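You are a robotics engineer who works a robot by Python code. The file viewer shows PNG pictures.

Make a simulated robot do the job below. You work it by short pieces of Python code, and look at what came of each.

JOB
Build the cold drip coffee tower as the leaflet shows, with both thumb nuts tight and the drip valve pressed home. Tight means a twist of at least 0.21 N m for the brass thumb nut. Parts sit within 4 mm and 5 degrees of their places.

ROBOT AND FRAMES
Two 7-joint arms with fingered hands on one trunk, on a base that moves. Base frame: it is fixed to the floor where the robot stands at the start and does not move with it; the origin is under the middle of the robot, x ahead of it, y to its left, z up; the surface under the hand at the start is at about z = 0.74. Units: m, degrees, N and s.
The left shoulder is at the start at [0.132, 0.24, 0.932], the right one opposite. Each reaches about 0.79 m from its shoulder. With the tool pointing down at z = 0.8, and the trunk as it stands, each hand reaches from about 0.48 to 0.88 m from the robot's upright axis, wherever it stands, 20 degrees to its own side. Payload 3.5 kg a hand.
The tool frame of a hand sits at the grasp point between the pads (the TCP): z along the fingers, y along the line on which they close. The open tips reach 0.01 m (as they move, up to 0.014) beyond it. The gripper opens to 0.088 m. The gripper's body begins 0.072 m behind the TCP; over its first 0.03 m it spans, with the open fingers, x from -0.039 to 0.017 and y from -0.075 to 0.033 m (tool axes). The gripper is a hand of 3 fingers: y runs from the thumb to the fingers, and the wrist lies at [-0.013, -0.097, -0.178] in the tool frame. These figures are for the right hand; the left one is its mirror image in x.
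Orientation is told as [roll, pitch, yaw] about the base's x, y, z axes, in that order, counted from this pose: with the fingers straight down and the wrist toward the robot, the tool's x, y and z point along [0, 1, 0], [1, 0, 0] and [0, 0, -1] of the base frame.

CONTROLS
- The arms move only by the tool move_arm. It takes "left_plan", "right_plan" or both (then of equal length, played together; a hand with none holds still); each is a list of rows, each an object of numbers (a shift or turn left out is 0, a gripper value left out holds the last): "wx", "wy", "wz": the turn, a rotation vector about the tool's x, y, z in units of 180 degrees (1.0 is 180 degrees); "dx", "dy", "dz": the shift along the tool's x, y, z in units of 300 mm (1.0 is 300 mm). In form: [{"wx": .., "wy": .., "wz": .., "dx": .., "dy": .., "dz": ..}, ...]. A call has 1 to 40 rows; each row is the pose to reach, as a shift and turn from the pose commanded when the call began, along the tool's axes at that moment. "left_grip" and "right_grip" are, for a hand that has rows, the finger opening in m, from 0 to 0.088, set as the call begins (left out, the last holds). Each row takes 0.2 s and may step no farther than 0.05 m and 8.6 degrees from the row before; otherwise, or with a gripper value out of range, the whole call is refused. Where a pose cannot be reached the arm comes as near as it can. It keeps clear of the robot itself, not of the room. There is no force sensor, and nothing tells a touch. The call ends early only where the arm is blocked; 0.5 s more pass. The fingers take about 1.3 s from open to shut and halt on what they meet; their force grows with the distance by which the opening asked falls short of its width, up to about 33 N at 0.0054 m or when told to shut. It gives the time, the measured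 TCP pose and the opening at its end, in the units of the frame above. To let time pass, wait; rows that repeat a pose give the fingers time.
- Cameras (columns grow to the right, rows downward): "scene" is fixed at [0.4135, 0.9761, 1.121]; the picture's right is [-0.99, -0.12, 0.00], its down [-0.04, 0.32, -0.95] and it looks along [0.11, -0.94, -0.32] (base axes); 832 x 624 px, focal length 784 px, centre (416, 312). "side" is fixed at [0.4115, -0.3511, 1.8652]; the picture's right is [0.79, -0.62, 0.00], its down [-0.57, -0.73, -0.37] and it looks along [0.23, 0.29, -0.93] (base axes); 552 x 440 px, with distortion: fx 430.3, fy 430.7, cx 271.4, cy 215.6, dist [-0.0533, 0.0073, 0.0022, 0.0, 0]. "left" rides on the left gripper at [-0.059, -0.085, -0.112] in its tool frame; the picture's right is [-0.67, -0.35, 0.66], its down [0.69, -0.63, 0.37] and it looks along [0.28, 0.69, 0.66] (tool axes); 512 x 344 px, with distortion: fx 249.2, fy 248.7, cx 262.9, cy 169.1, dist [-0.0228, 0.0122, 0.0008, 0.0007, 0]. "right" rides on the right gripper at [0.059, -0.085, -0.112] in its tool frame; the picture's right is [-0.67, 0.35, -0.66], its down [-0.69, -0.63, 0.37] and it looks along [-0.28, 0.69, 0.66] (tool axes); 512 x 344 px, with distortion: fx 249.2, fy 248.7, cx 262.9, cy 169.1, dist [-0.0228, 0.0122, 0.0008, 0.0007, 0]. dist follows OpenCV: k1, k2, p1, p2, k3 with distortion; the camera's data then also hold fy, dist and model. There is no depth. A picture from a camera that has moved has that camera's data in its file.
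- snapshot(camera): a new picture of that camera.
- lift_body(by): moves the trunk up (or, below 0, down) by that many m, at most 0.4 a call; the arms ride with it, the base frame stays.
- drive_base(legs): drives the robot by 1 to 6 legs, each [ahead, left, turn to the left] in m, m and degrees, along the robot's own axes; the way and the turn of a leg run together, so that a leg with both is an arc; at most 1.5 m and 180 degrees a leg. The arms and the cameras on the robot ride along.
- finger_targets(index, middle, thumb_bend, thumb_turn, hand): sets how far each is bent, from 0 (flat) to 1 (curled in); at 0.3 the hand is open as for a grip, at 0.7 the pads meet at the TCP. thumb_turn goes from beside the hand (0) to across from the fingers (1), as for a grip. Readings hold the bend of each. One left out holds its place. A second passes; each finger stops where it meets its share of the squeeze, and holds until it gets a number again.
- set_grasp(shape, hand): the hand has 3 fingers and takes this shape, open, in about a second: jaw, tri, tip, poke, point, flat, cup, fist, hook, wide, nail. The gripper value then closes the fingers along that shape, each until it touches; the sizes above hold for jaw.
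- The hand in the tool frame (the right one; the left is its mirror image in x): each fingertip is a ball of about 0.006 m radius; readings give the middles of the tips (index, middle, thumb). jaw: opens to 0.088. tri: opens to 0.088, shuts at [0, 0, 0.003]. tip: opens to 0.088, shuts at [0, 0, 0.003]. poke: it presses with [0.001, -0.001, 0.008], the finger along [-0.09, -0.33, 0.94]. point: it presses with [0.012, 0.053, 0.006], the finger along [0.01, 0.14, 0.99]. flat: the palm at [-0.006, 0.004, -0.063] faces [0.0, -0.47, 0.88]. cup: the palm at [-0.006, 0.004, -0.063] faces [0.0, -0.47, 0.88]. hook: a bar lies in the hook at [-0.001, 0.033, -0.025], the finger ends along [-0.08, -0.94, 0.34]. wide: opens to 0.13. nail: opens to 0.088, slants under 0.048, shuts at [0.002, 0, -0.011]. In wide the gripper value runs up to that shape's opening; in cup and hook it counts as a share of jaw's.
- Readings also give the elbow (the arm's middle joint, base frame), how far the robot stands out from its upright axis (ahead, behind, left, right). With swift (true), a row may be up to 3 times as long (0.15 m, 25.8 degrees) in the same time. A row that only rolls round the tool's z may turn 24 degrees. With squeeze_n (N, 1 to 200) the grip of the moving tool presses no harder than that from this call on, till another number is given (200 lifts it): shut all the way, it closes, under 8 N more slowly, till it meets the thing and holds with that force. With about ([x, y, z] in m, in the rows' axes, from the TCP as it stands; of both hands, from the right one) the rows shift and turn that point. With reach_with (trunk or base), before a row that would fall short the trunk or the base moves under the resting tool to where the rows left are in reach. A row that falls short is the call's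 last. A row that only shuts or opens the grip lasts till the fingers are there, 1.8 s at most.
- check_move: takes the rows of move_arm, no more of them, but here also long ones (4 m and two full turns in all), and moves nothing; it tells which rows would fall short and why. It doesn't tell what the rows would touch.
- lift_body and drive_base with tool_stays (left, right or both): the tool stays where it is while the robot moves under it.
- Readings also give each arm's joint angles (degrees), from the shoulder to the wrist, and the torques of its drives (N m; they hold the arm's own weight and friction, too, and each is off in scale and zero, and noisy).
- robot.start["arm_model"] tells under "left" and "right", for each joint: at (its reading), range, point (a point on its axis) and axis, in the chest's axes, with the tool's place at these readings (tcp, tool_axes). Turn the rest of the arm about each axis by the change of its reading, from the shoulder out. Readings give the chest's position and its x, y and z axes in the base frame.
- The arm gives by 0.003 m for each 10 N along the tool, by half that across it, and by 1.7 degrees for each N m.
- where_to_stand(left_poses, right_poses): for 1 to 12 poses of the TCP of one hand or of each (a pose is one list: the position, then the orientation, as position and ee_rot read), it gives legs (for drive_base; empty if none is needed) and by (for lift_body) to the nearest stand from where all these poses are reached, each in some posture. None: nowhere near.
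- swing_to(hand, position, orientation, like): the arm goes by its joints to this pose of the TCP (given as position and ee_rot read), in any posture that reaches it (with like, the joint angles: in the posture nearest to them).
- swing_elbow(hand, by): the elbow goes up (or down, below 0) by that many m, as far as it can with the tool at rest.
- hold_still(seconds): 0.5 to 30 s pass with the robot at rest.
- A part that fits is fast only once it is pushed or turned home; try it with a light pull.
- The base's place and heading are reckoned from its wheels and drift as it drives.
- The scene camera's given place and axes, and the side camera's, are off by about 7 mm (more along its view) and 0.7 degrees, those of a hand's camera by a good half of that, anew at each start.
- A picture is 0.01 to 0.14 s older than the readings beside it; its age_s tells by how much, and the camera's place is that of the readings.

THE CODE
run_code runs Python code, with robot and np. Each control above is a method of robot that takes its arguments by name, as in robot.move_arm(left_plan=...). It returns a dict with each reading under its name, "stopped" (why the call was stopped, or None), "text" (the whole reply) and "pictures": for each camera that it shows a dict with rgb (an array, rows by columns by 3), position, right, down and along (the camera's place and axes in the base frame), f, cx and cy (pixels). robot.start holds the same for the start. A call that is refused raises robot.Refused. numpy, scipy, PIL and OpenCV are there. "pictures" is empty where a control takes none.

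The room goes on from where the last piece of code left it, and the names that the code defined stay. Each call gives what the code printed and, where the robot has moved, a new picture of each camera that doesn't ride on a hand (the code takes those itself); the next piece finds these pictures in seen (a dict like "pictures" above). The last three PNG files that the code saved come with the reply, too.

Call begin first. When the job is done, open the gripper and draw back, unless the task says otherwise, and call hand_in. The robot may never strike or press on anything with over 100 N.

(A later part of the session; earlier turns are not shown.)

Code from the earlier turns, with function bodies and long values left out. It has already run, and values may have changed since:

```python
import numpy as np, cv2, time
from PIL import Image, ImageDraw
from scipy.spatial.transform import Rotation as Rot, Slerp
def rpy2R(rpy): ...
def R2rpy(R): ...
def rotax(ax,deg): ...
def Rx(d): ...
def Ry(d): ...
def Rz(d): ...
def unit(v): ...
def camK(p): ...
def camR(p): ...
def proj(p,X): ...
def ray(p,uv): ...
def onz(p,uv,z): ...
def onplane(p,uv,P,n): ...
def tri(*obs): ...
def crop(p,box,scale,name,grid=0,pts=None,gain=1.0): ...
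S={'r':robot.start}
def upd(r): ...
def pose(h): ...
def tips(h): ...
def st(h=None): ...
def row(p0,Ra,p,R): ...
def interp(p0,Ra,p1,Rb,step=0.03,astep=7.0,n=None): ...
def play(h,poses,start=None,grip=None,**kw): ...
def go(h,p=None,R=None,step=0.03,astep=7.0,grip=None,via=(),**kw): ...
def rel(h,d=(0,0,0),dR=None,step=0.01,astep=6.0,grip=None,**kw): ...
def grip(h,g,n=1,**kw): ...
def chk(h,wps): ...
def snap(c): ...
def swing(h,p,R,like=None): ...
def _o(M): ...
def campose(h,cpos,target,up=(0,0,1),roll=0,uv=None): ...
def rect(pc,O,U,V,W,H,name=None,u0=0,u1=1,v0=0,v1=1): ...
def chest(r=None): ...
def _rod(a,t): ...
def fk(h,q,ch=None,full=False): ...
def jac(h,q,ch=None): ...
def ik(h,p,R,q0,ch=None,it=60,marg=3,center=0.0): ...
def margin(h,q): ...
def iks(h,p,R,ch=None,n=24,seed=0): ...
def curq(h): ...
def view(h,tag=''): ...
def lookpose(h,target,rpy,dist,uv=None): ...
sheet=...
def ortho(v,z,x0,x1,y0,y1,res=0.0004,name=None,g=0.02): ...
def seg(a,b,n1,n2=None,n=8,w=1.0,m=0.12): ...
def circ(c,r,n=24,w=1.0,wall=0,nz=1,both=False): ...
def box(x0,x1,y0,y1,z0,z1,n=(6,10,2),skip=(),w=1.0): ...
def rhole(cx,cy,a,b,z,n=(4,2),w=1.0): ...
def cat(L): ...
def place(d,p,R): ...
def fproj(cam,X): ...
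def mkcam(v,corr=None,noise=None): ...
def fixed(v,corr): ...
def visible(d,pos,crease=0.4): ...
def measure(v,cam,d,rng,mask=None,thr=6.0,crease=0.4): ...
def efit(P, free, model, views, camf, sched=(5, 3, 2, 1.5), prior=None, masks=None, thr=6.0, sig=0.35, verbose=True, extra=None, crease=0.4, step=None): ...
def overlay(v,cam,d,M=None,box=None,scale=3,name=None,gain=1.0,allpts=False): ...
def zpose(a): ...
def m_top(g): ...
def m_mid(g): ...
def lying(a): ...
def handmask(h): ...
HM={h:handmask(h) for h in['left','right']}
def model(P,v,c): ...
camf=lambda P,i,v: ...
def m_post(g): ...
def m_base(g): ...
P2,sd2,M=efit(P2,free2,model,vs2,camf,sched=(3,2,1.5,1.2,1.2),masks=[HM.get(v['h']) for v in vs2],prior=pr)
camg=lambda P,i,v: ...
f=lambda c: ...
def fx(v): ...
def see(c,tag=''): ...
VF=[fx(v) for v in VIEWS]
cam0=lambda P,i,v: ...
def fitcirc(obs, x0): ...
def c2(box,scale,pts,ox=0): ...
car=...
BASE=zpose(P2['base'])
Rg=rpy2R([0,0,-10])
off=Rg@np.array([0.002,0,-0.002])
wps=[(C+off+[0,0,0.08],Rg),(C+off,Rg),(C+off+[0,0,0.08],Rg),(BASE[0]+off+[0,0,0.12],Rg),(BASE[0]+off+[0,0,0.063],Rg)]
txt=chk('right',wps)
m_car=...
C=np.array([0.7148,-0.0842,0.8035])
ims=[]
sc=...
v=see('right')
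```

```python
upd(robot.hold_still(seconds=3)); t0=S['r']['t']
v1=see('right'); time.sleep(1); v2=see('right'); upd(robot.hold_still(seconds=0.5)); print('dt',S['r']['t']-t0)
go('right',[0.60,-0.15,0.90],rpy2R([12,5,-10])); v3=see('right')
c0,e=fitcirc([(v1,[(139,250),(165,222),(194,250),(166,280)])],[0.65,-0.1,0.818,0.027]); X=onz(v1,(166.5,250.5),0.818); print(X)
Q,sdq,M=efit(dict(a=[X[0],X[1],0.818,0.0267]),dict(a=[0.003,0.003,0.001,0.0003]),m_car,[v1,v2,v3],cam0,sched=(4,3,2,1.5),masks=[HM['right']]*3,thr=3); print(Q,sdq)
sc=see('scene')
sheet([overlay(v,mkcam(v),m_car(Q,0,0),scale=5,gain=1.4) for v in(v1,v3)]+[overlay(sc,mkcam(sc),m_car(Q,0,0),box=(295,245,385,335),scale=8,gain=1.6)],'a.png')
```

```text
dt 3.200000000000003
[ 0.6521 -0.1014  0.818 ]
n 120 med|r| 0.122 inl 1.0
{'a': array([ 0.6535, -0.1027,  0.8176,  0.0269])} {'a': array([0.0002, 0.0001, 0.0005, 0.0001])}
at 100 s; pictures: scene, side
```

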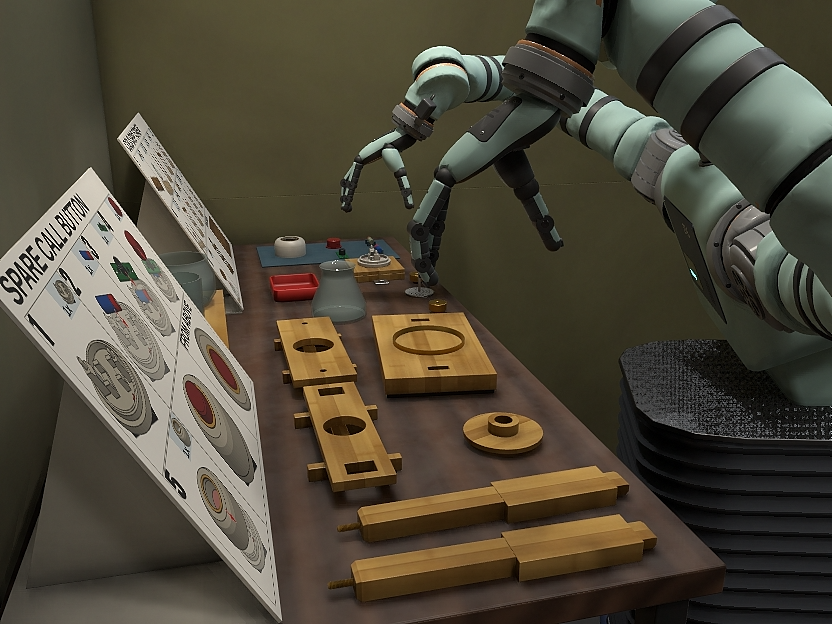

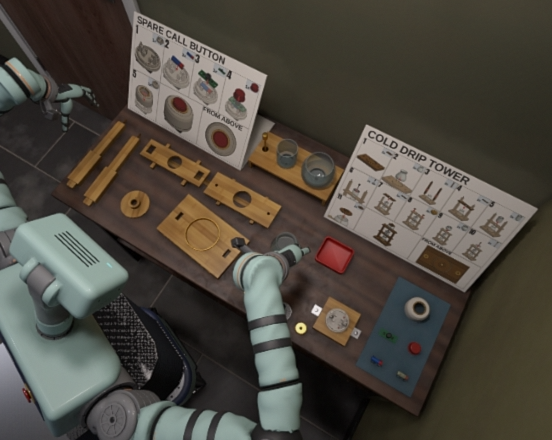

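```python
lib5 = r'''
CMD={}
def hold(s=0.5): return upd(robot.hold_still(seconds=s))
def sync(h,s=0.6):
    if s: hold(s)
    CMD[h]=pose(h)
def err(h):
    p,R=pose(h); return np.round((p-CMD[h][0])*1000,1),np.round(np.degrees(Rot.from_matrix(R@CMD[h][1].T).as_rotvec()),2)
def play(h,poses,grip=None,**kw):
    r=None
    while poses:
        p0,Ra=CMD[h]; ch,poses=poses[:40],poses[40:]
        a={h+'_plan':[row(p0,Ra,p,R) for p,R in ch]}
        if grip is not None: a[h+'_grip']=float(grip)
        r=upd(robot.move_arm(**a,**kw)); grip=None
        CMD[h]=(np.array(ch[-1][0]),ch[-1][1])
        if r.get('stopped') or 'short' in r['text']:
            print('!!',r['text'][-400:]); sync(h); raise RuntimeError('move ended early')
    return r
def go(h,p=None,R=None,step=0.03,astep=7.0,grip=None,via=(),quiet=False,**kw):
    a,A=CMD[h]; P=[]
    for q,Q in list(via)+[(p,R)]:
        q=a if q is None else np.array(q,float); Q=A if Q is None else Q
        P+=interp(a,A,q,Q,step,astep); a,A=q,Q
    r=play(h,P,grip=grip,**kw); e,ea=err(h)
    if not quiet and (np.linalg.norm(e)>3 or np.linalg.norm(ea)>1): print('  off by',e,ea)
    return r
def rel(h,d=(0,0,0),dR=None,step=0.01,astep=6.0,grip=None,quiet=False,**kw):
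    p0,Ra=CMD[h]
    return go(h,p0+np.array(d,float),Ra if dR is None else dR@Ra,step,astep,grip,quiet=quiet,**kw)
def fine(h,gain=0.7,s=0.6,tol=0.8):
    hold(s); e,ea=err(h); p,R=CMD[h]
    if np.linalg.norm(e)>tol or np.linalg.norm(ea)>0.25:
        CMD[h]=(p+gain*e/1000,Rot.from_rotvec(np.radians(gain*ea)).as_matrix()@R); go(h,p,R,quiet=True); hold(s)
    print('  fine',e,ea,'->',*err(h))
def chk(h,wps):
    p0,Ra=CMD[h]
    return robot.check_move(**{h+'_plan':[row(p0,Ra,np.array(p,float),R) for p,R in wps]})['text']
def swing(h,p,R,like=None):
    a=dict(hand=h,position=[float(x) for x in p],orientation=[float(x) for x in R2rpy(R)])
    if like is not None: a['like']=[float(x) for x in like]
    r=upd(robot.swing_to(**a)); CMD[h]=(np.array(p,float),R)
    if r.get('stopped'): sync(h); raise RuntimeError('swing stopped')
    return r
def fing(h):
    r=S['r']; print('  gap',r[h+'_finger_gap'],'bend',r[h+'_bend'],'tips',r[h+'_fingertips'])
def sheet(vs,name,cols=3,s=1.0):
    ims=[crop(v,None,s,None) if not isinstance(v,Image.Image) else v for v in vs]
    rows=[ims[i:i+cols] for i in range(0,len(ims),cols)]
    W=max(sum(i.size[0]+4 for i in r) for r in rows); H=sum(max(i.size[1] for i in r)+4 for r in rows)
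    out=Image.new('RGB',(W,H)); y=0
    for r in rows:
        x=0
        for im in r: out.paste(im,(x,y)); x+=im.size[0]+4
        y+=max(i.size[1] for i in r)+4
    k=min(1,1700/W,1500/H)
    if k<1: out=out.resize((int(W*k),int(H*k)),Image.LANCZOS)
    out.save(name)
def zoom(v,X,half=45,size=500,gain=1.5,pts=None,grid=0):
    u=proj(v,X)[0]; return crop(v,(u[0]-half,u[1]-half,u[0]+half,u[1]+half),size/(2*half),None,gain=gain,grid=grid,pts=None if pts is None else proj(v,pts))
'''
open('lib5.py','w').write(lib5); exec(lib5)
sync('right'); sync('left',0)
C=np.array([0.6535,-0.1027,0.8115]); Rg=rpy2R([0,0,-5]); off=Rg@np.array([0.001,0,-0.0025])
go('right',C+off+[0,0,0.03],Rg,grip=0.07,via=[(C+off+[0,0,0.07],Rg)]); fine('right')
go('right',C+off,Rg,step=0.008); hold(0.6); print(err('right'))
ims=[];ims2=[]
for g in [0.062,0.057]:
    grip('right',g,n=3,squeeze_n=5); fing('right'); ims.append(zoom(see('scene'),C,40,500,pts=tips('right'))); ims2.append(crop(see('right'),(150,130,330,290),2.8,None,gain=1.5))
sheet(ims+ims2,'a.png',2)
```

```text
fine [-2.1 -1.5  0.5] [-0.21 -0.08 -0.  ] -> [-1.4  0.5 -0.4] [-0.21 -0.08 -0.  ]
(array([0.6, 0.2, 0.2]), array([-0.21, -0.08, -0.  ]))
  gap 0.0634 bend [0.42, 0.43, 0.41, 0.99] tips [[0.0048, 0.0355, 0.0029], [-0.0094, 0.0353, 0.0028], [0.0007, -0.0373, 0.0024]]
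  gap 0.0572 bend [0.44, 0.44, 0.44, 0.99] tips [[0.0051, 0.0347, 0.0032], [-0.0093, 0.035, 0.0027], [-0.0003, -0.035, 0.0019]]
at 110 s; pictures: scene, side, a.png
```

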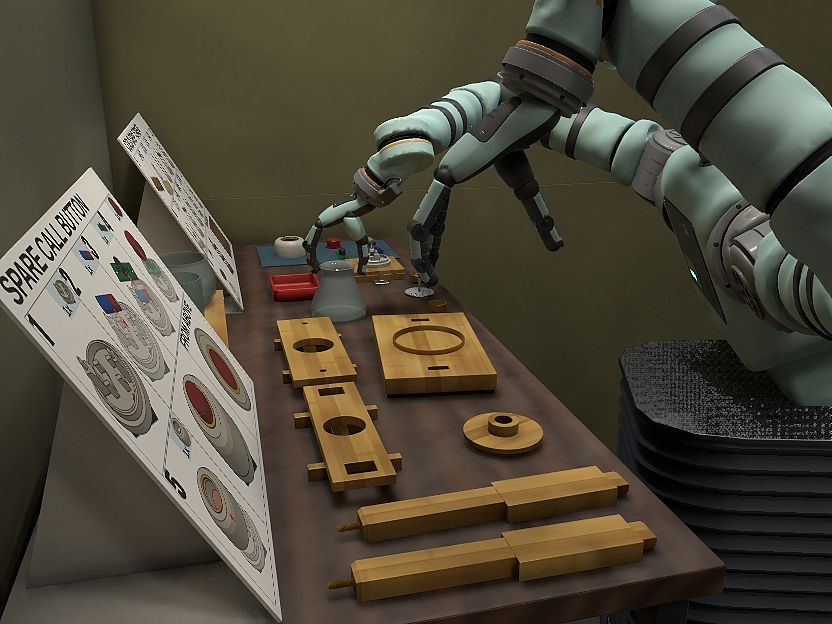

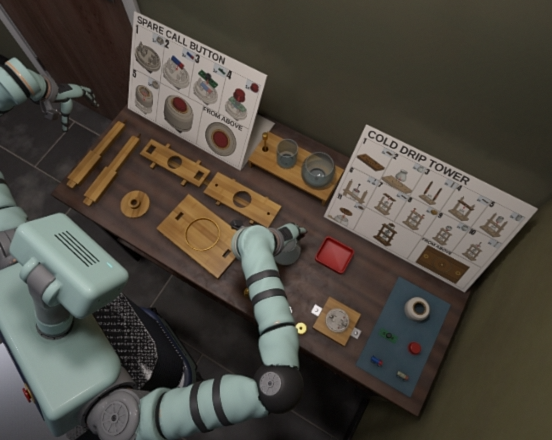

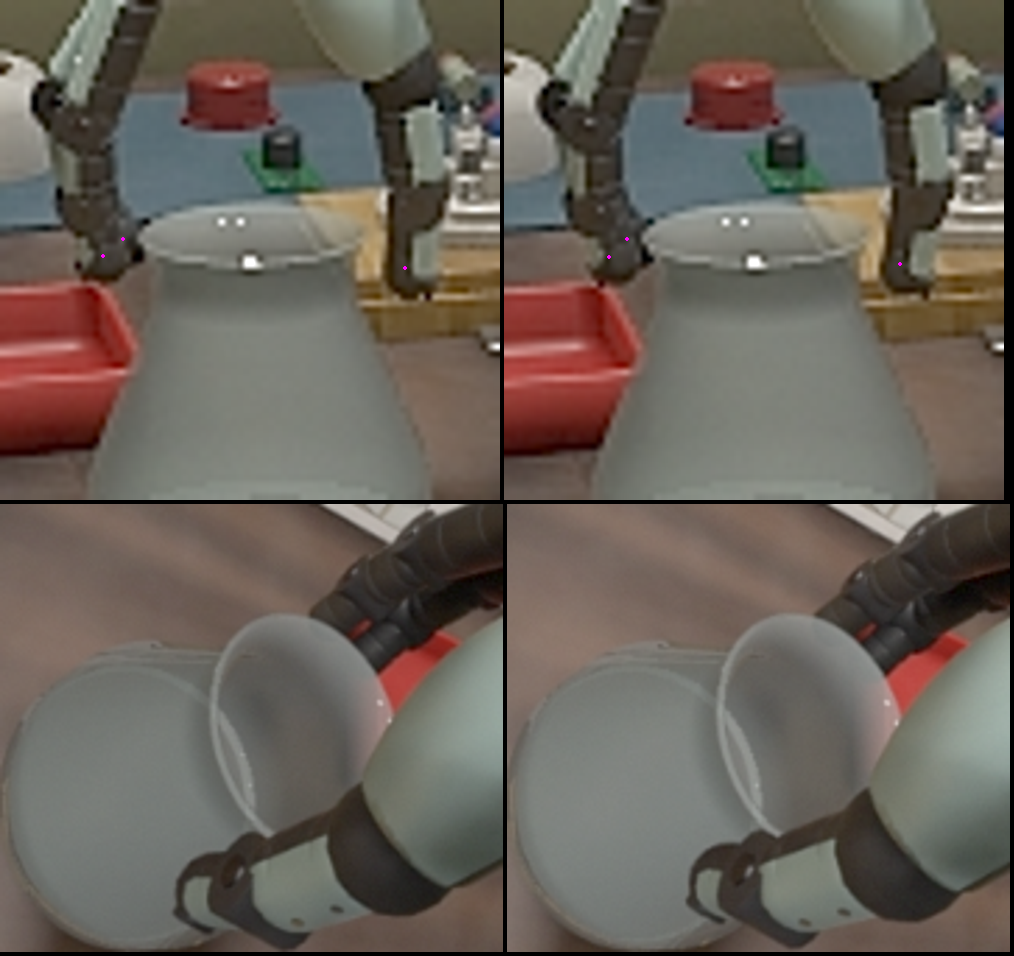

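```python
rel('right',[0.001,0,0])
ims=[];ims2=[]
for g in [0.053,0.049,0.045]:
    grip('right',g,n=4,squeeze_n=5); hold(0.5); fing('right'); ims.append(zoom(see('scene'),C,40,450,pts=tips('right'))); ims2.append(crop(see('right'),(150,130,330,290),2.5,None,gain=1.5))
    if g<0.05 and S['r']['right_finger_gap']<0.046: break
sheet(ims+ims2,'a.png',len(ims))
```

```text
gap 0.0529 bend [0.46, 0.46, 0.46, 0.99] tips [[0.0056, 0.0326, 0.003], [-0.0087, 0.0332, 0.0029], [-0.0002, -0.0322, 0.0028]]
  gap 0.0495 bend [0.47, 0.48, 0.48, 1.0] tips [[0.0048, 0.0304, 0.0041], [-0.0093, 0.0316, 0.0029], [-0.0005, -0.0304, 0.0025]]
  gap 0.0461 bend [0.49, 0.49, 0.47, 1.0] tips [[0.0054, 0.0286, 0.0032], [-0.0094, 0.0296, 0.0051], [-0.0007, -0.0286, 0.0034]]
at 116 s; pictures: scene, side, a.png
```

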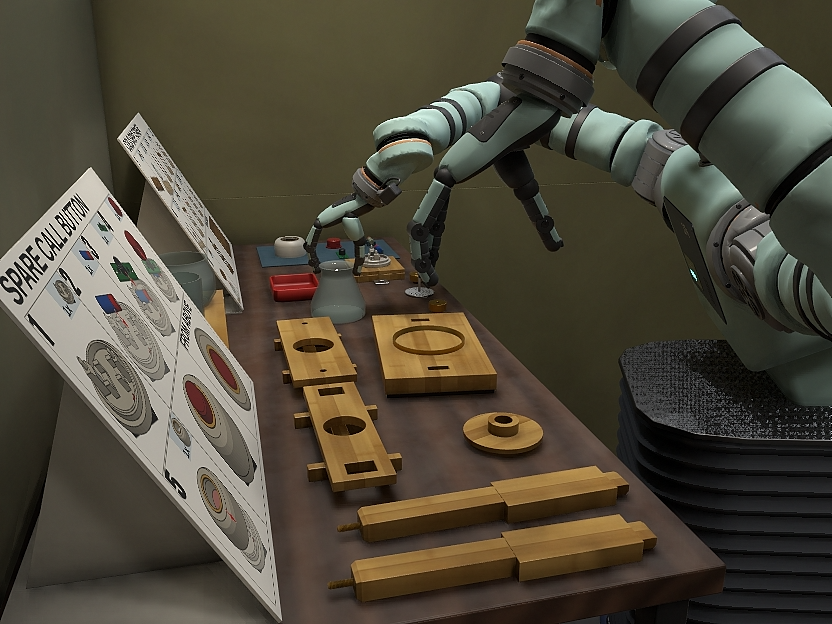

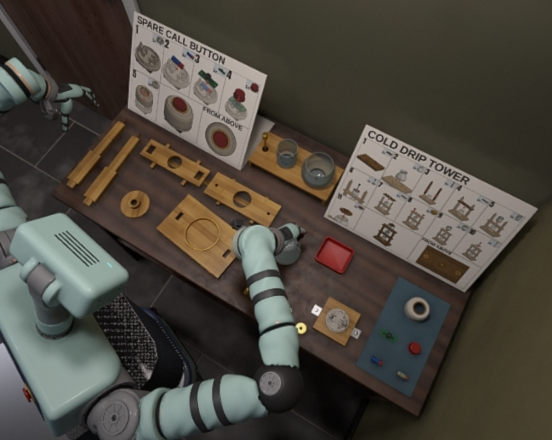

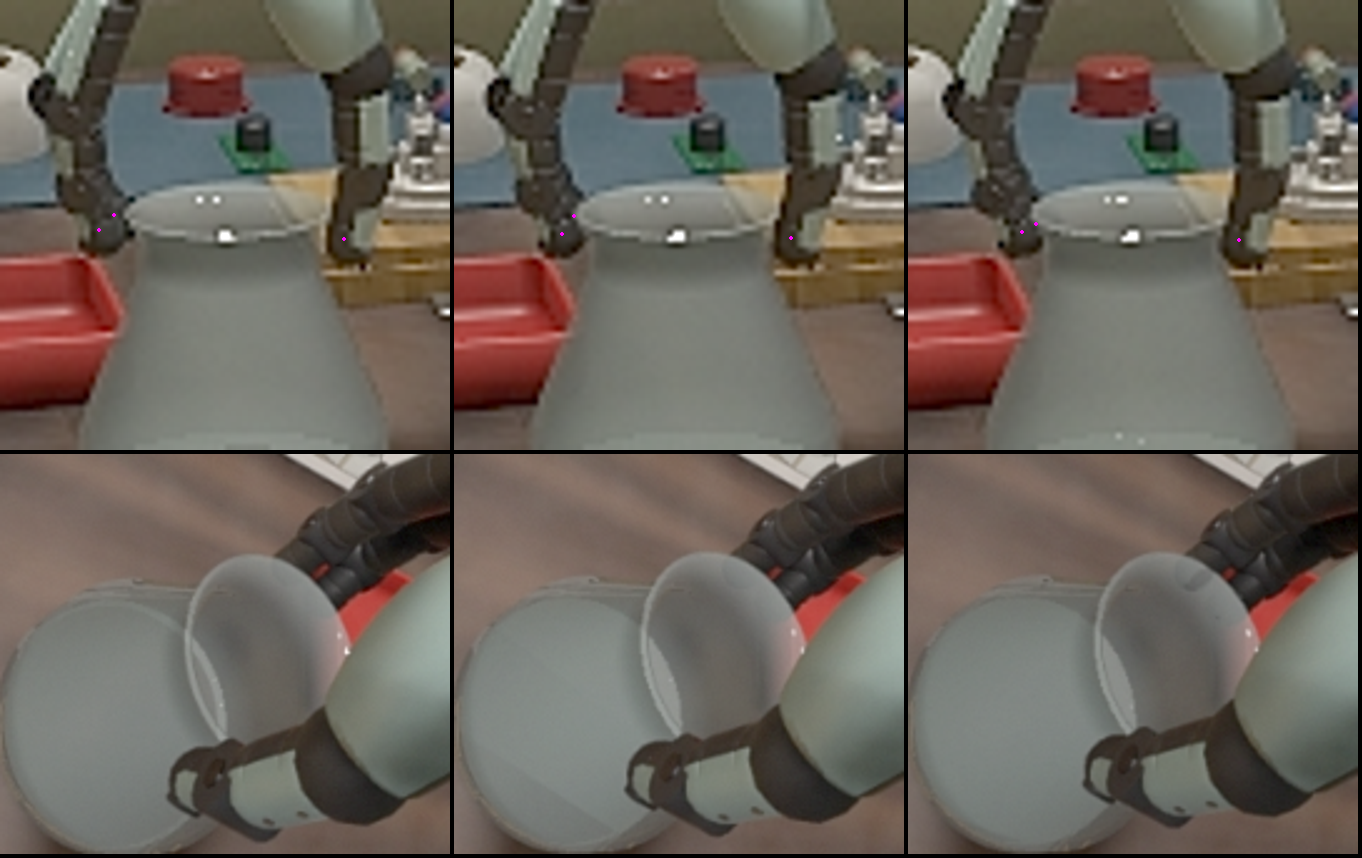

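```python
lib6 = r'''
def revsil(prof,c,n=2,w=1.0):
    # silhouette samples of a surface of revolution (local coords), camera at c (local)
    X=[];T=[]
    for (r0,z0),(r1,z1) in zip(prof[:-1],prof[1:]):
        nr,nz=unit([z1-z0,-(r1-r0)])
        for t in (np.arange(n)+0.5)/n:
            r=r0+(r1-r0)*t; z=z0+(z1-z0)*t; rho=np.hypot(c[0],c[1]); ph=np.arctan2(c[1],c[0])
            k=(nr*r-nz*(c[2]-z))/(nr*rho+1e-12)
            for s in(-1,1):
                th=ph+s*np.arccos(np.clip(k,-1,1)); u=np.array([np.cos(th),np.sin(th),0])
                X.append(r*u+[0,0,z]); T.append(np.r_[unit((r1-r0)*u+np.array([0,0,z1-z0])),float(abs(k)<0.95)])
    X=np.array(X);T=np.array(T); N=np.tile([0,0,1.],(len(X),1))
    return dict(X=X,T=T[:,:3],N1=N,N2=N,k=np.full(len(X),2),w=T[:,3]*w)
def tilt(a): return np.array(a[:3]),Rot.from_rotvec([a[3],a[4],0]).as_matrix()
def arcsil(cz,r,c,near=True,n=30,w=1.0,lim=0.15):
    d=circ([0,0,cz],r,n,w,both=True); rad=d['X'][:,:2]/r; u=c[:2]-d['X'][:,:2]; u/=np.linalg.norm(u,axis=1,keepdims=True)
    s=(rad*u).sum(1); d['w']=d['w']*((s>lim) if near else (s<-lim)); return d
'''
open('lib6.py','w').write(lib6); exec(lib6)
def m_car2(P,v,c):
    p,R=tilt(P['a']); cl=R.T@(c-p); g=P['g']
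    return place(cat([circ([0,0,0],0.0269,40,both=True),revsil([(g[0],-0.060),(g[1],-0.020)],cl,5),arcsil(-0.0772,g[2],cl),arcsil(-0.066,g[3],cl,w=0.0)]),p,R)
Q0,sdq,M=efit(dict(a=[0.6535,-0.1027,0.8176,0,0],g=[0.038,0.025,0.0405,0.041]),dict(a=[0.002,0.002,0.001,0,0],g=0.002),m_car2,[v1,v3,sc],cam0,sched=(2,1.5),masks=[HM['right'],HM['right'],None],thr=3); print(Q0)
def carpose(a0,show='a.png'):
    v=see('right'); s=see('scene')
    Q,sdq,M=efit(dict(a=a0,g=Q0['g']),dict(a=[0.003,0.003,0.003,0.08,0.08]),m_car2,[v,s],cam0,sched=(6,4,3,2,1.5),thr=3)
    print(Q['a'][:3],'tilt',np.degrees(Q['a'][3:]),np.degrees(sdq['a'][3:]))
    sheet([overlay(x,mkcam(x),m_car2(Q,x,x['position']),scale=k,gain=1.5) for x,k in((v,3.5),(s,7))],show); return Q['a']
a=carpose(Q0['a'],'a.png')
rel('right',[0,0,0.008],step=0.004); hold(0.5); fing('right')
a=carpose(a+[0,0,0.008,0,0],'b.png')
```

```text
n 168 med|r| 0.207 inl 0.85
{'a': array([ 0.6537, -0.1028,  0.817 ,  0.    ,  0.    ]), 'g': array([0.0382, 0.0258, 0.041 , 0.041 ])}
n 98 med|r| 0.273 inl 0.7
[ 0.6568 -0.1026  0.8177] tilt [-0.253  -0.4307] [0.2322 0.2353]
  gap 0.0453 bend [0.49, 0.49, 0.5, 1.0] tips [[0.0044, 0.0305, 0.0028], [-0.0094, 0.0296, 0.0051], [-0.0007, -0.0286, 0.0034]]
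n 101 med|r| 0.224 inl 0.81
[ 0.6558 -0.1018  0.8251] tilt [ 0.8579 -0.449 ] [0.2389 0.2326]
at 117 s; pictures: scene, side, a.png, b.png
```

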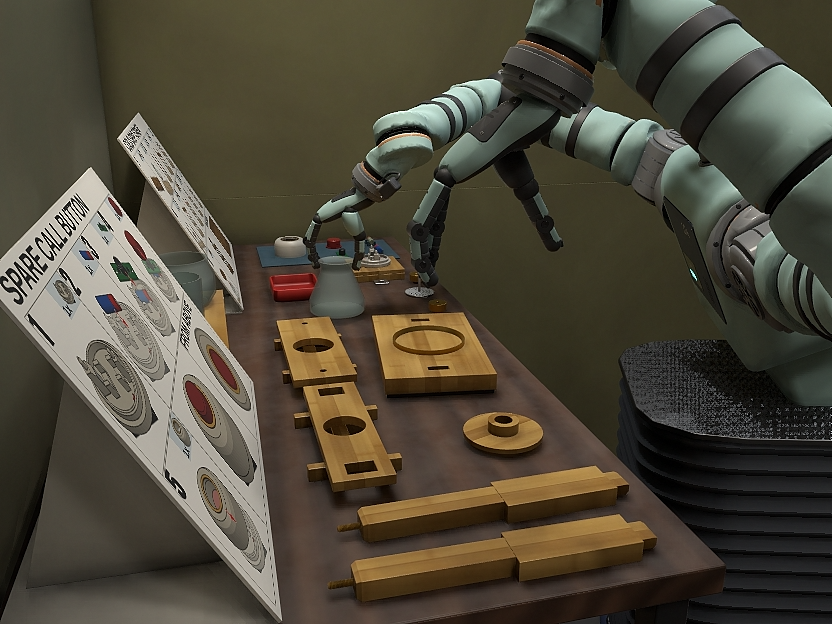

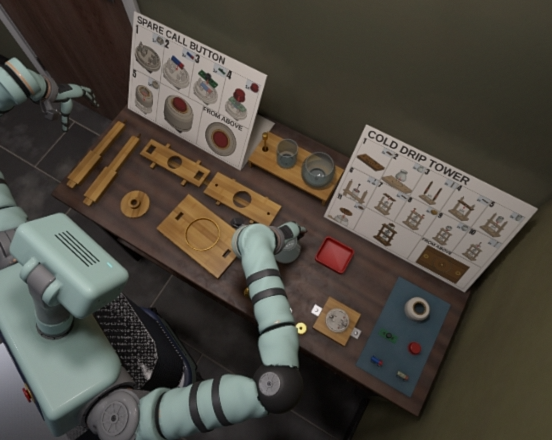

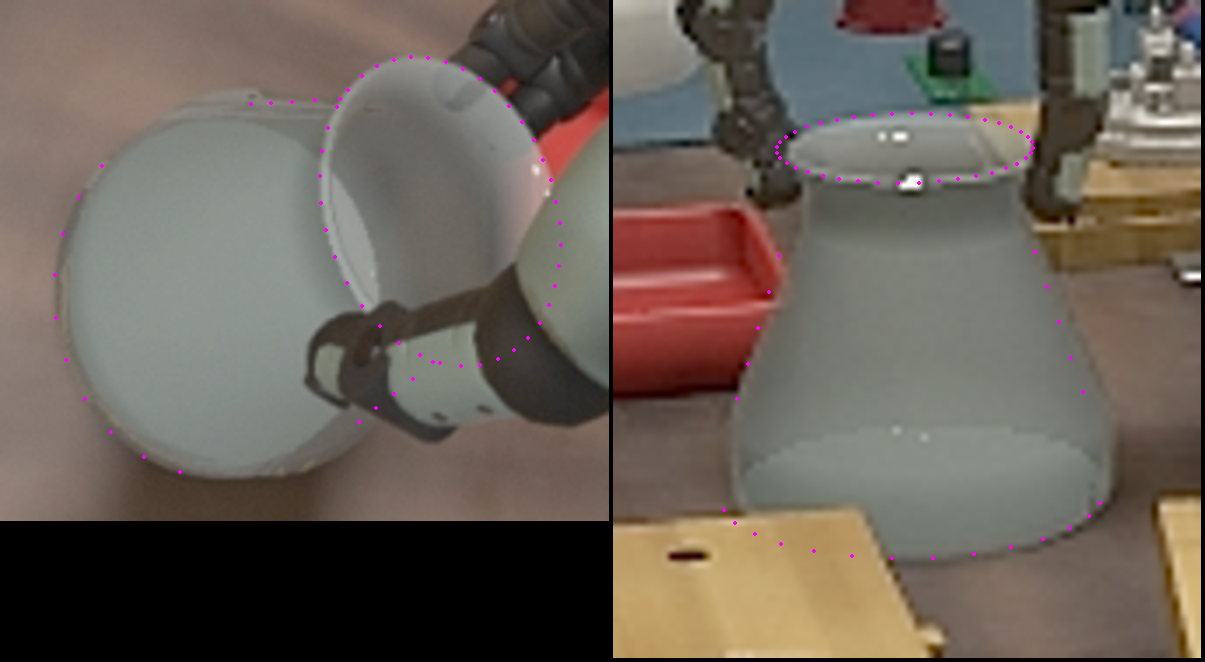

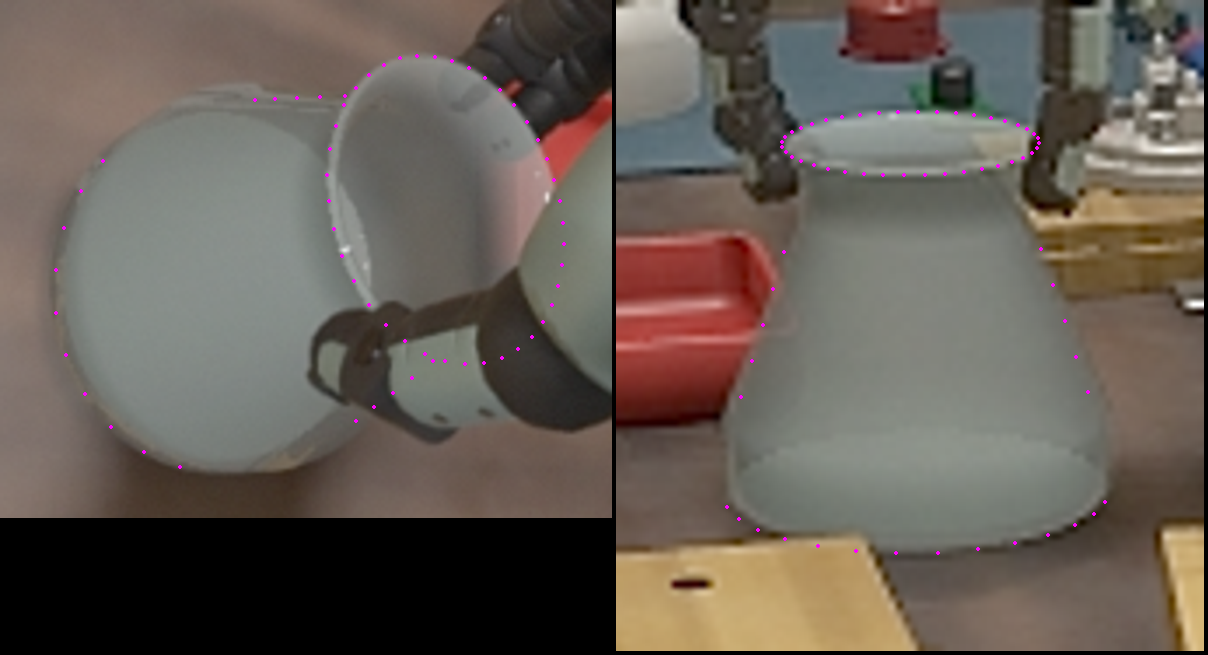

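```python
rel('right',[0,0,0.042],step=0.007); fing('right')
d=np.r_[BASE[0][:2]-a[:2],0]
print(chk('right',[(CMD['right'][0]+d,Rg),(CMD['right'][0]+d-[0,0,0.025],Rg)]))
rel('right',d*0.06,step=0.005); rel('right',d*0.88,step=0.01); rel('right',d*0.06,step=0.005); hold(1.0); fing('right'); print(err('right'))
a=carpose(a+np.r_[d[:2],0.042,0,0],'a.png'); print('base',BASE[0])
```

```text
gap 0.0456 bend [0.48, 0.49, 0.5, 1.0] tips [[0.0044, 0.0305, 0.0028], [-0.0096, 0.0297, 0.0034], [0.0003, -0.0288, 0.0019]]
every row is in reach
right fingertips at the last pose, as now bent (base frame): [[0.532, 0.066, 0.837], [0.529, 0.052, 0.836], [0.472, 0.066, 0.838]]
  gap 0.0462 bend [0.49, 0.49, 0.5, 1.0] tips [[0.0049, 0.0293, 0.0031], [-0.0096, 0.0297, 0.0034], [-0.0004, -0.0291, 0.0031]]
(array([-0.2, -1. ,  0.5]), array([-0.21, -0.08, -0.  ]))
n 94 med|r| 0.245 inl 0.71
[0.5008 0.0621 0.8675] tilt [-0.6383 -0.368 ] [0.2273 0.2623]
base [0.5019 0.063  0.7672]
at 126 s; pictures: scene, side, a.png
```

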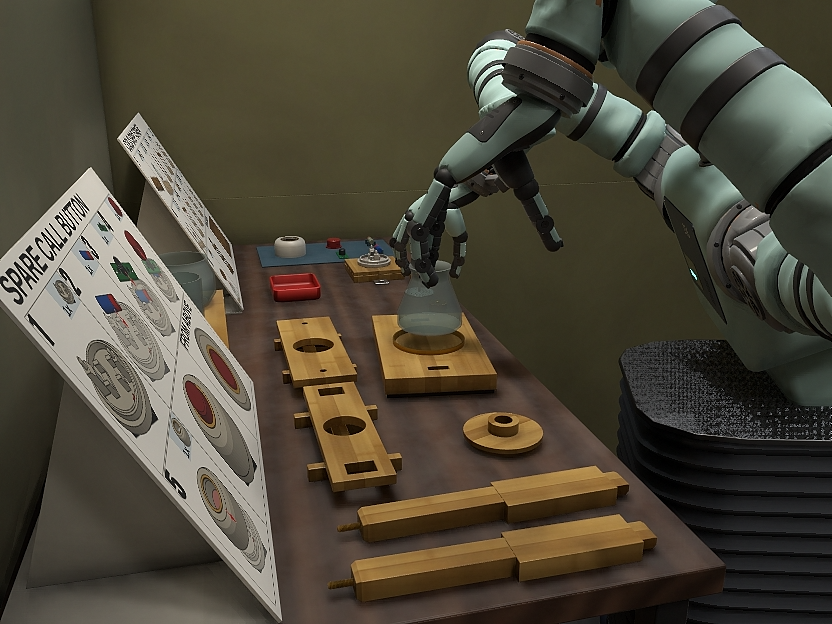

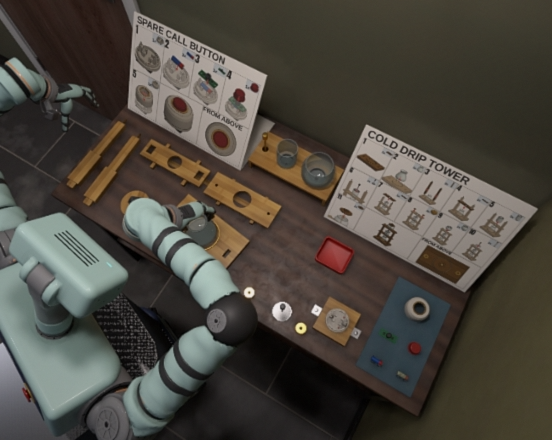

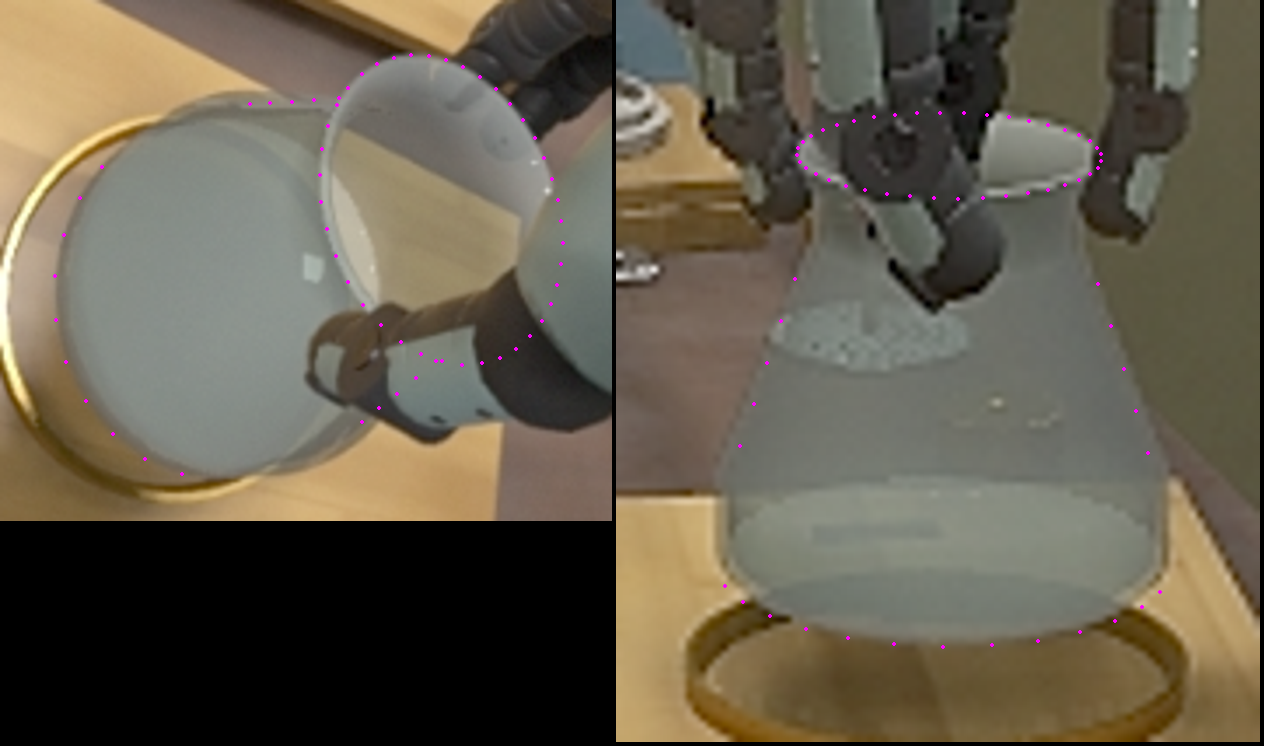

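```python
rel('right',[0.0008,0.0012,-0.012],step=0.004); rel('right',[0,0,-0.0118],step=0.002); hold(0.6); fing('right'); print(err('right'))
a=carpose(a+[0.0008,0.0012,-0.0235,0,0],'a.png')
```

```text
gap 0.0457 bend [0.49, 0.49, 0.5, 1.0] tips [[0.0049, 0.0293, 0.0031], [-0.0096, 0.0297, 0.0034], [-0.0004, -0.0291, 0.0031]]
(array([-0.7,  0.7,  1.2]), array([-0.21, -0.08, -0.  ]))
n 97 med|r| 0.219 inl 0.76
[0.5021 0.0636 0.8448] tilt [ 0.2709 -0.0043] [0.2435 0.253 ]
at 129 s; pictures: scene, side, a.png
```

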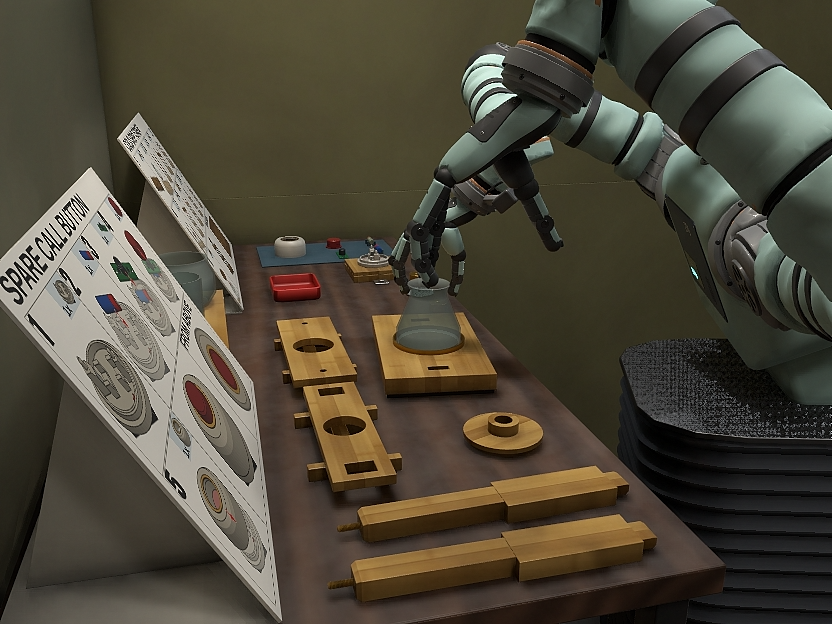

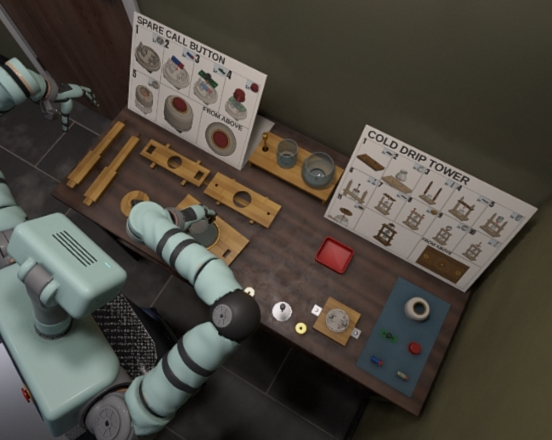

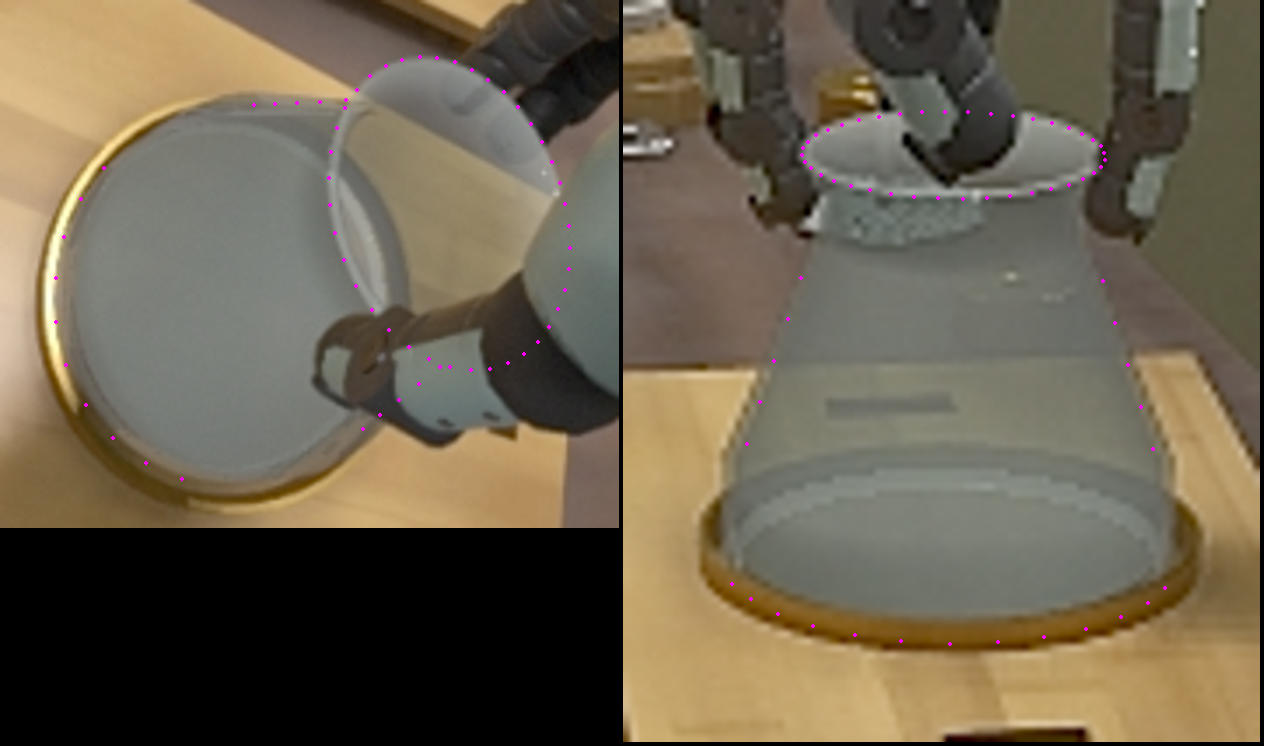

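```python
rel('right',[0,0,-0.0005]); grip('right',0.072,n=4); rel('right',[0,0,0.07],step=0.012)
go('right',[0.50,-0.20,0.96],rpy2R([10,10,-10]),grip=0.088)
PA=lying(P2['pA']); PB=lying(P2['pB']); print(PA,PB)
SL=BASE[0]+BASE[1]@[0,0.085,0]; SR=BASE[0]+BASE[1]@[0,-0.085,0]; print(SL,SR)
def post_grasp(s,alpha,sgn):
    # tool pose in the post frame; post local y is up on the table; alpha>0: the hand leans toward the post's top
    z=np.array([0,-np.cos(np.radians(alpha)),-np.sin(np.radians(alpha))]); y=np.array([sgn,0,0.]); return np.array([0,0.002,s]),np.c_[np.cross(y,z),y,z]
for alpha in [0,20]:
  for sgn in [1,-1]:
    gp,gR=post_grasp(0.135,alpha,sgn)
    print('alpha',alpha,'sgn',sgn)
    for nm,(pp,RR) in dict(A=PA,B=PB).items():
        print(' pick',nm,np.round(R2rpy(RR@gR)),[np.round(q).astype(int).tolist() for q in iks('left',pp+RR@gp,RR@gR,n=16)][:4])
    for nm,sl in dict(R=SR,L=SL).items():
        RR=BASE[1]
        print(' place',nm,np.round(R2rpy(RR@gR)),[np.round(q).astype(int).tolist() for q in iks('left',sl+RR@gp,RR@gR,n=16)][:4])
```

```text
(array([0.311 , 0.3531, 0.7486]), array([[-0.393 ,  0.    ,  0.9195],
       [ 0.9195,  0.    ,  0.393 ],
       [ 0.    ,  1.    ,  0.    ]])) (array([0.2999, 0.4318, 0.7486]), array([[-0.362 ,  0.    ,  0.9322],
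       [ 0.9322,  0.    ,  0.362 ],
       [ 0.    ,  1.    ,  0.    ]]))
[0.4821 0.1456 0.7672] [ 0.5218 -0.0196  0.7672]
alpha 0 sgn 1
 pick A [  0.   0. 113.] [[-28, 128, 39, 120, -125, 116, -56], [87, 98, -69, 127, 142, -146, -137], [116, 98, -101, 127, -145, 134, -65], [137, -15, 126, 127, 49, 54, -149]]
 pick B [  0.   0. 111.] [[-29, 113, 40, 117, -142, 123, -75], [127, -4, 117, 123, -91, -54, 40], [95, 109, -84, 124, -148, 127, -77], [136, 2, 126, 123, 55, 41, -159]]
 place R [-90.   0.  14.] [[41, 0, -13, 138, 38, -74, 106], [80, 59, -60, 140, 152, 66, -26], [104, 65, -87, 140, 2, -72, -145]]
 place L [-90.   0.  14.] []
alpha 0 sgn -1
 pick A [  0.   0. -67.] [[-3, 78, 34, 111, -95, 92, 98], [127, 22, 119, 114, 35, 139, -46], [121, 124, -115, 114, -64, 64, 90], [-12, 84, 36, 111, 142, -83, -34]]
 pick B [  0.   0. -69.] [[-9, 80, 38, 97, -92, 100, 79], [124, 36, 119, 100, 30, 139, -47], [130, 126, -123, 100, -66, 79, 72], [11, 65, 40, 98, 148, -128, -17]]
 place R [  90.    0. -166.] [[72, 44, -30, 99, -60, 75, 6], [88, 59, -57, 100, -28, 64, -12], [65, 21, -5, 99, -96, 102, 12], [65, 17, -2, 99, 146, -106, -101]]
 place L [  90.    0. -166.] [[51, 38, 11, 106, -84, 116, 5], [114, 90, -102, 108, -12, 91, -49], [65, 83, -39, 107, -158, -88, -154]]
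alpha 20 sgn 1
 pick A [ 20.   0. 113.] [[125, 91, -115, 112, -132, 136, -84], [140, -1, 135, 112, 16, 64, -139], [104, -16, 89, 113, -81, -103, 63]]
 pick B [ 20.  -0. 111.] [[118, 101, -109, 108, -143, 138, -99], [103, -4, 92, 109, -82, -94, 51], [96, 101, -84, 109, -151, 145, -105], [141, 15, 136, 108, 8, 52, -135]]
 place R [-70.   0.  14.] [[55, 2, -11, 138, 50, -110, 118], [131, 67, -103, 141, 28, -66, -156], [157, 56, -132, 140, 161, 64, 17]]
 place L [-70.   0.  14.] []
alpha 20 sgn -1
 pick A [-20.   0. -67.] [[12, 85, 15, 97, -88, 106, 95], [133, 32, 131, 99, -66, -126, -107], [124, 25, 122, 99, 17, 148, -35], [-12, 141, -17, 95, -143, -78, -84]]
 pick B [-20.   0. -69.] [[3, 100, 7, 81, -71, 105, 72], [12, 85, 16, 82, -96, 121, 74], [129, 45, 131, 84, -71, -129, -105], [120, 39, 123, 84, 12, 148, -36]]
 place R [  70.    0. -166.] [[75, 31, -15, 98, -96, 103, 27], [97, 59, -59, 99, -44, 69, 13], [75, 29, -12, 98, 147, -106, -86], [120, 64, -92, 99, -161, -64, -153]]
 place L [  70.    0. -166.] [[59, 51, 1, 106, -84, 116, 16], [113, 91, -90, 108, -27, 87, -20], [97, 90, -70, 108, -161, -87, -142]]
at 136 s; pictures: scene, side
```

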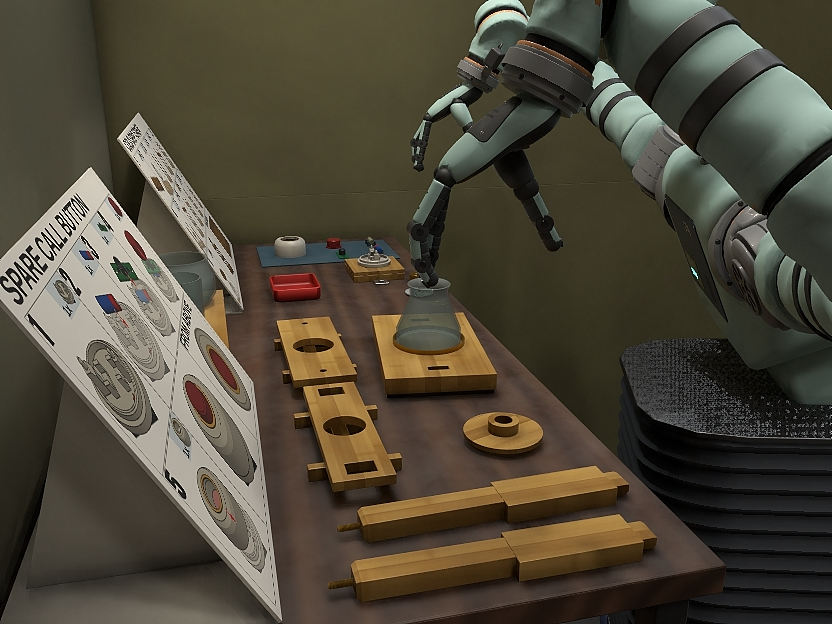

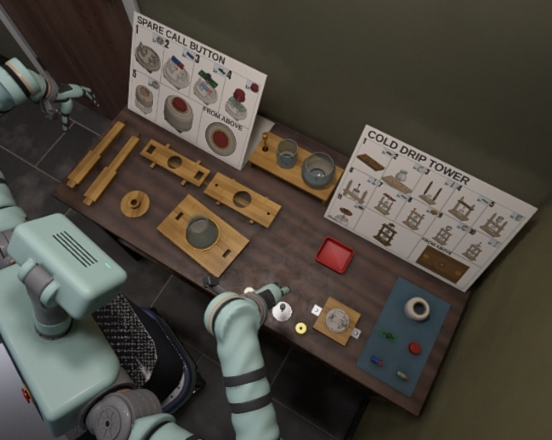

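```python
st('left')
gp,gR=post_grasp(0.125,0,-1); gp=np.array([0,0.0037,0.125])
def postpath(PP,sl):
    pp,RR=PP; g=pp+RR@gp; Rk=RR@gR; Rp=BASE[1]@gR; e=sl+BASE[1]@gp
    return [(g+[0,0,0.12],Rk),(g,Rk),(g+[0,0,0.20],Rk),(np.array([0.47,0.27,1.02]),Rp),(e+[0,0,0.13],Rp),(e,Rp),(e+BASE[1]@[0,0.05,0],Rp),(e+BASE[1]@[0,0.05,0.15],Rp)]
def simpath(h,q,wps,start=None,ch=None,center=0.3):
    a,A=start or fk(h,q,ch); out=[]
    for p,R in wps:
        worst=0
        for pp,RR in interp(a,A,p,R,0.04,8):
            q,e=ik(h,pp,RR,q,ch,it=20,center=center); worst=max(worst,e)
        out.append((np.round(q).astype(int).tolist(),round(worst*1000,1))); a,A=p,R
    return out
W=postpath(PA,SR)+postpath(PB,SL)
for x in simpath('left',curq('left'),W): print(x)
print(chk('left',W[:8])); print(chk('left',W[8:]))
for x in simpath('left',np.array([-3,78,34,111,-95,92,98.]),W): print(x)
```

```text
left p [0.4221, 0.421, 0.9786] rpy [-0.4, 10.2, 20.0] gap 0.0879 jaw bend [0.3, 0.3, 0.3, 0.97] 
   q [-3.1, 97.8, 72.8, 114.1, 150.4, -141.4, 103.3] tq [2.59, 8.82, 4.45, -1.09, -0.06, -0.04, 0.0] elb [0.1652, 0.5366, 0.9931]
   t 135.7 base [-0.0024, -0.0062, -0.2] chest [0.0997, 0.0011, 0.9486]
([-1, 85, 51, 109, 157, -109, -9], np.float64(0.0))
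([0, 73, 36, 114, 139, -99, -21], np.float64(0.0))
([-21, 96, 74, 105, 161, -104, -10], np.float64(27.2))
([60, 35, 33, 107, 161, -115, -73], np.float64(122.4))
([81, 13, 8, 97, 145, -113, -81], np.float64(101.2))
([64, 13, 2, 99, 145, -113, -97], np.float64(0.0))
([60, 21, 3, 103, 153, -112, -97], np.float64(0.0))
([80, 26, 5, 100, 154, -105, -84], np.float64(0.0))
([-13, 89, 56, 96, 161, -110, -26], np.float64(28.4))
([-8, 77, 41, 99, 148, -103, -36], np.float64(0.0))
([2, 91, 56, 97, 161, -120, -10], np.float64(55.9))
([60, 30, 38, 98, 161, -127, -67], np.float64(168.5))
([71, 19, 29, 106, 161, -127, -61], np.float64(143.9))
([44, 45, 4, 110, 161, -96, -113], np.float64(67.0))
([36, 49, 10, 110, 161, -96, -115], np.float64(102.3))
([61, 44, 18, 109, 161, -95, -87], np.float64(104.9))
left hand would fall short: row 3, 4, 5, 6, 7, 8 (row 3: joint 5 at its end (1 is at the shoulder); short by 0.044 m and 0.0 degrees; another posture of the arm reaches the last pose; with reach_with the robot looks for a place from which the rows are in reach)
left fingertips at the last pose, as now bent (base frame): [[0.46, 0.017, 1.037], [0.459, 0.016, 1.051], [0.556, 0.041, 1.043]]
left hand would fall short: row 1, 3, 4, 5, 6, 7, 8 (row 1: joint 5 at its end (1 is at the shoulder); short by 0.004 m and 3.0 degrees; another posture of the arm reaches the last pose; with reach_with the robot looks for a place from which the rows are in reach)
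left fingertips at the last pose, as now bent (base frame): [[0.421, 0.183, 1.038], [0.42, 0.182, 1.052], [0.517, 0.206, 1.043]]
([-8, 87, 55, 109, -89, 105, 101], np.float64(0.0))
([-10, 81, 38, 113, -90, 87, 100], np.float64(0.0))
([-11, 96, 67, 100, -87, 115, 100], np.float64(0.0))
([52, 81, 2, 92, -44, 117, -12], np.float64(0.0))
([89, 51, -33, 98, -48, 70, 16], np.float64(0.0))
([75, 49, -37, 100, -51, 71, 1], np.float64(0.0))
([69, 56, -33, 103, -49, 75, -2], np.float64(0.0))
([87, 59, -29, 101, -43, 74, 15], np.float64(0.0))
([-24, 89, 64, 95, -87, 111, 80], np.float64(0.0))
([-20, 84, 43, 99, -83, 92, 79], np.float64(0.0))
([-24, 96, 75, 86, -92, 126, 77], np.float64(0.0))
([53, 91, -10, 93, -36, 117, -22], np.float64(0.0))
([71, 80, -22, 104, -31, 89, -3], np.float64(0.0))
([56, 76, -26, 106, -38, 90, -19], np.float64(0.0))
([49, 83, -22, 104, -37, 99, -28], np.float64(0.0))
([66, 87, -18, 101, -28, 98, -9], np.float64(0.0))
at 136 s; pictures: scene, side
```

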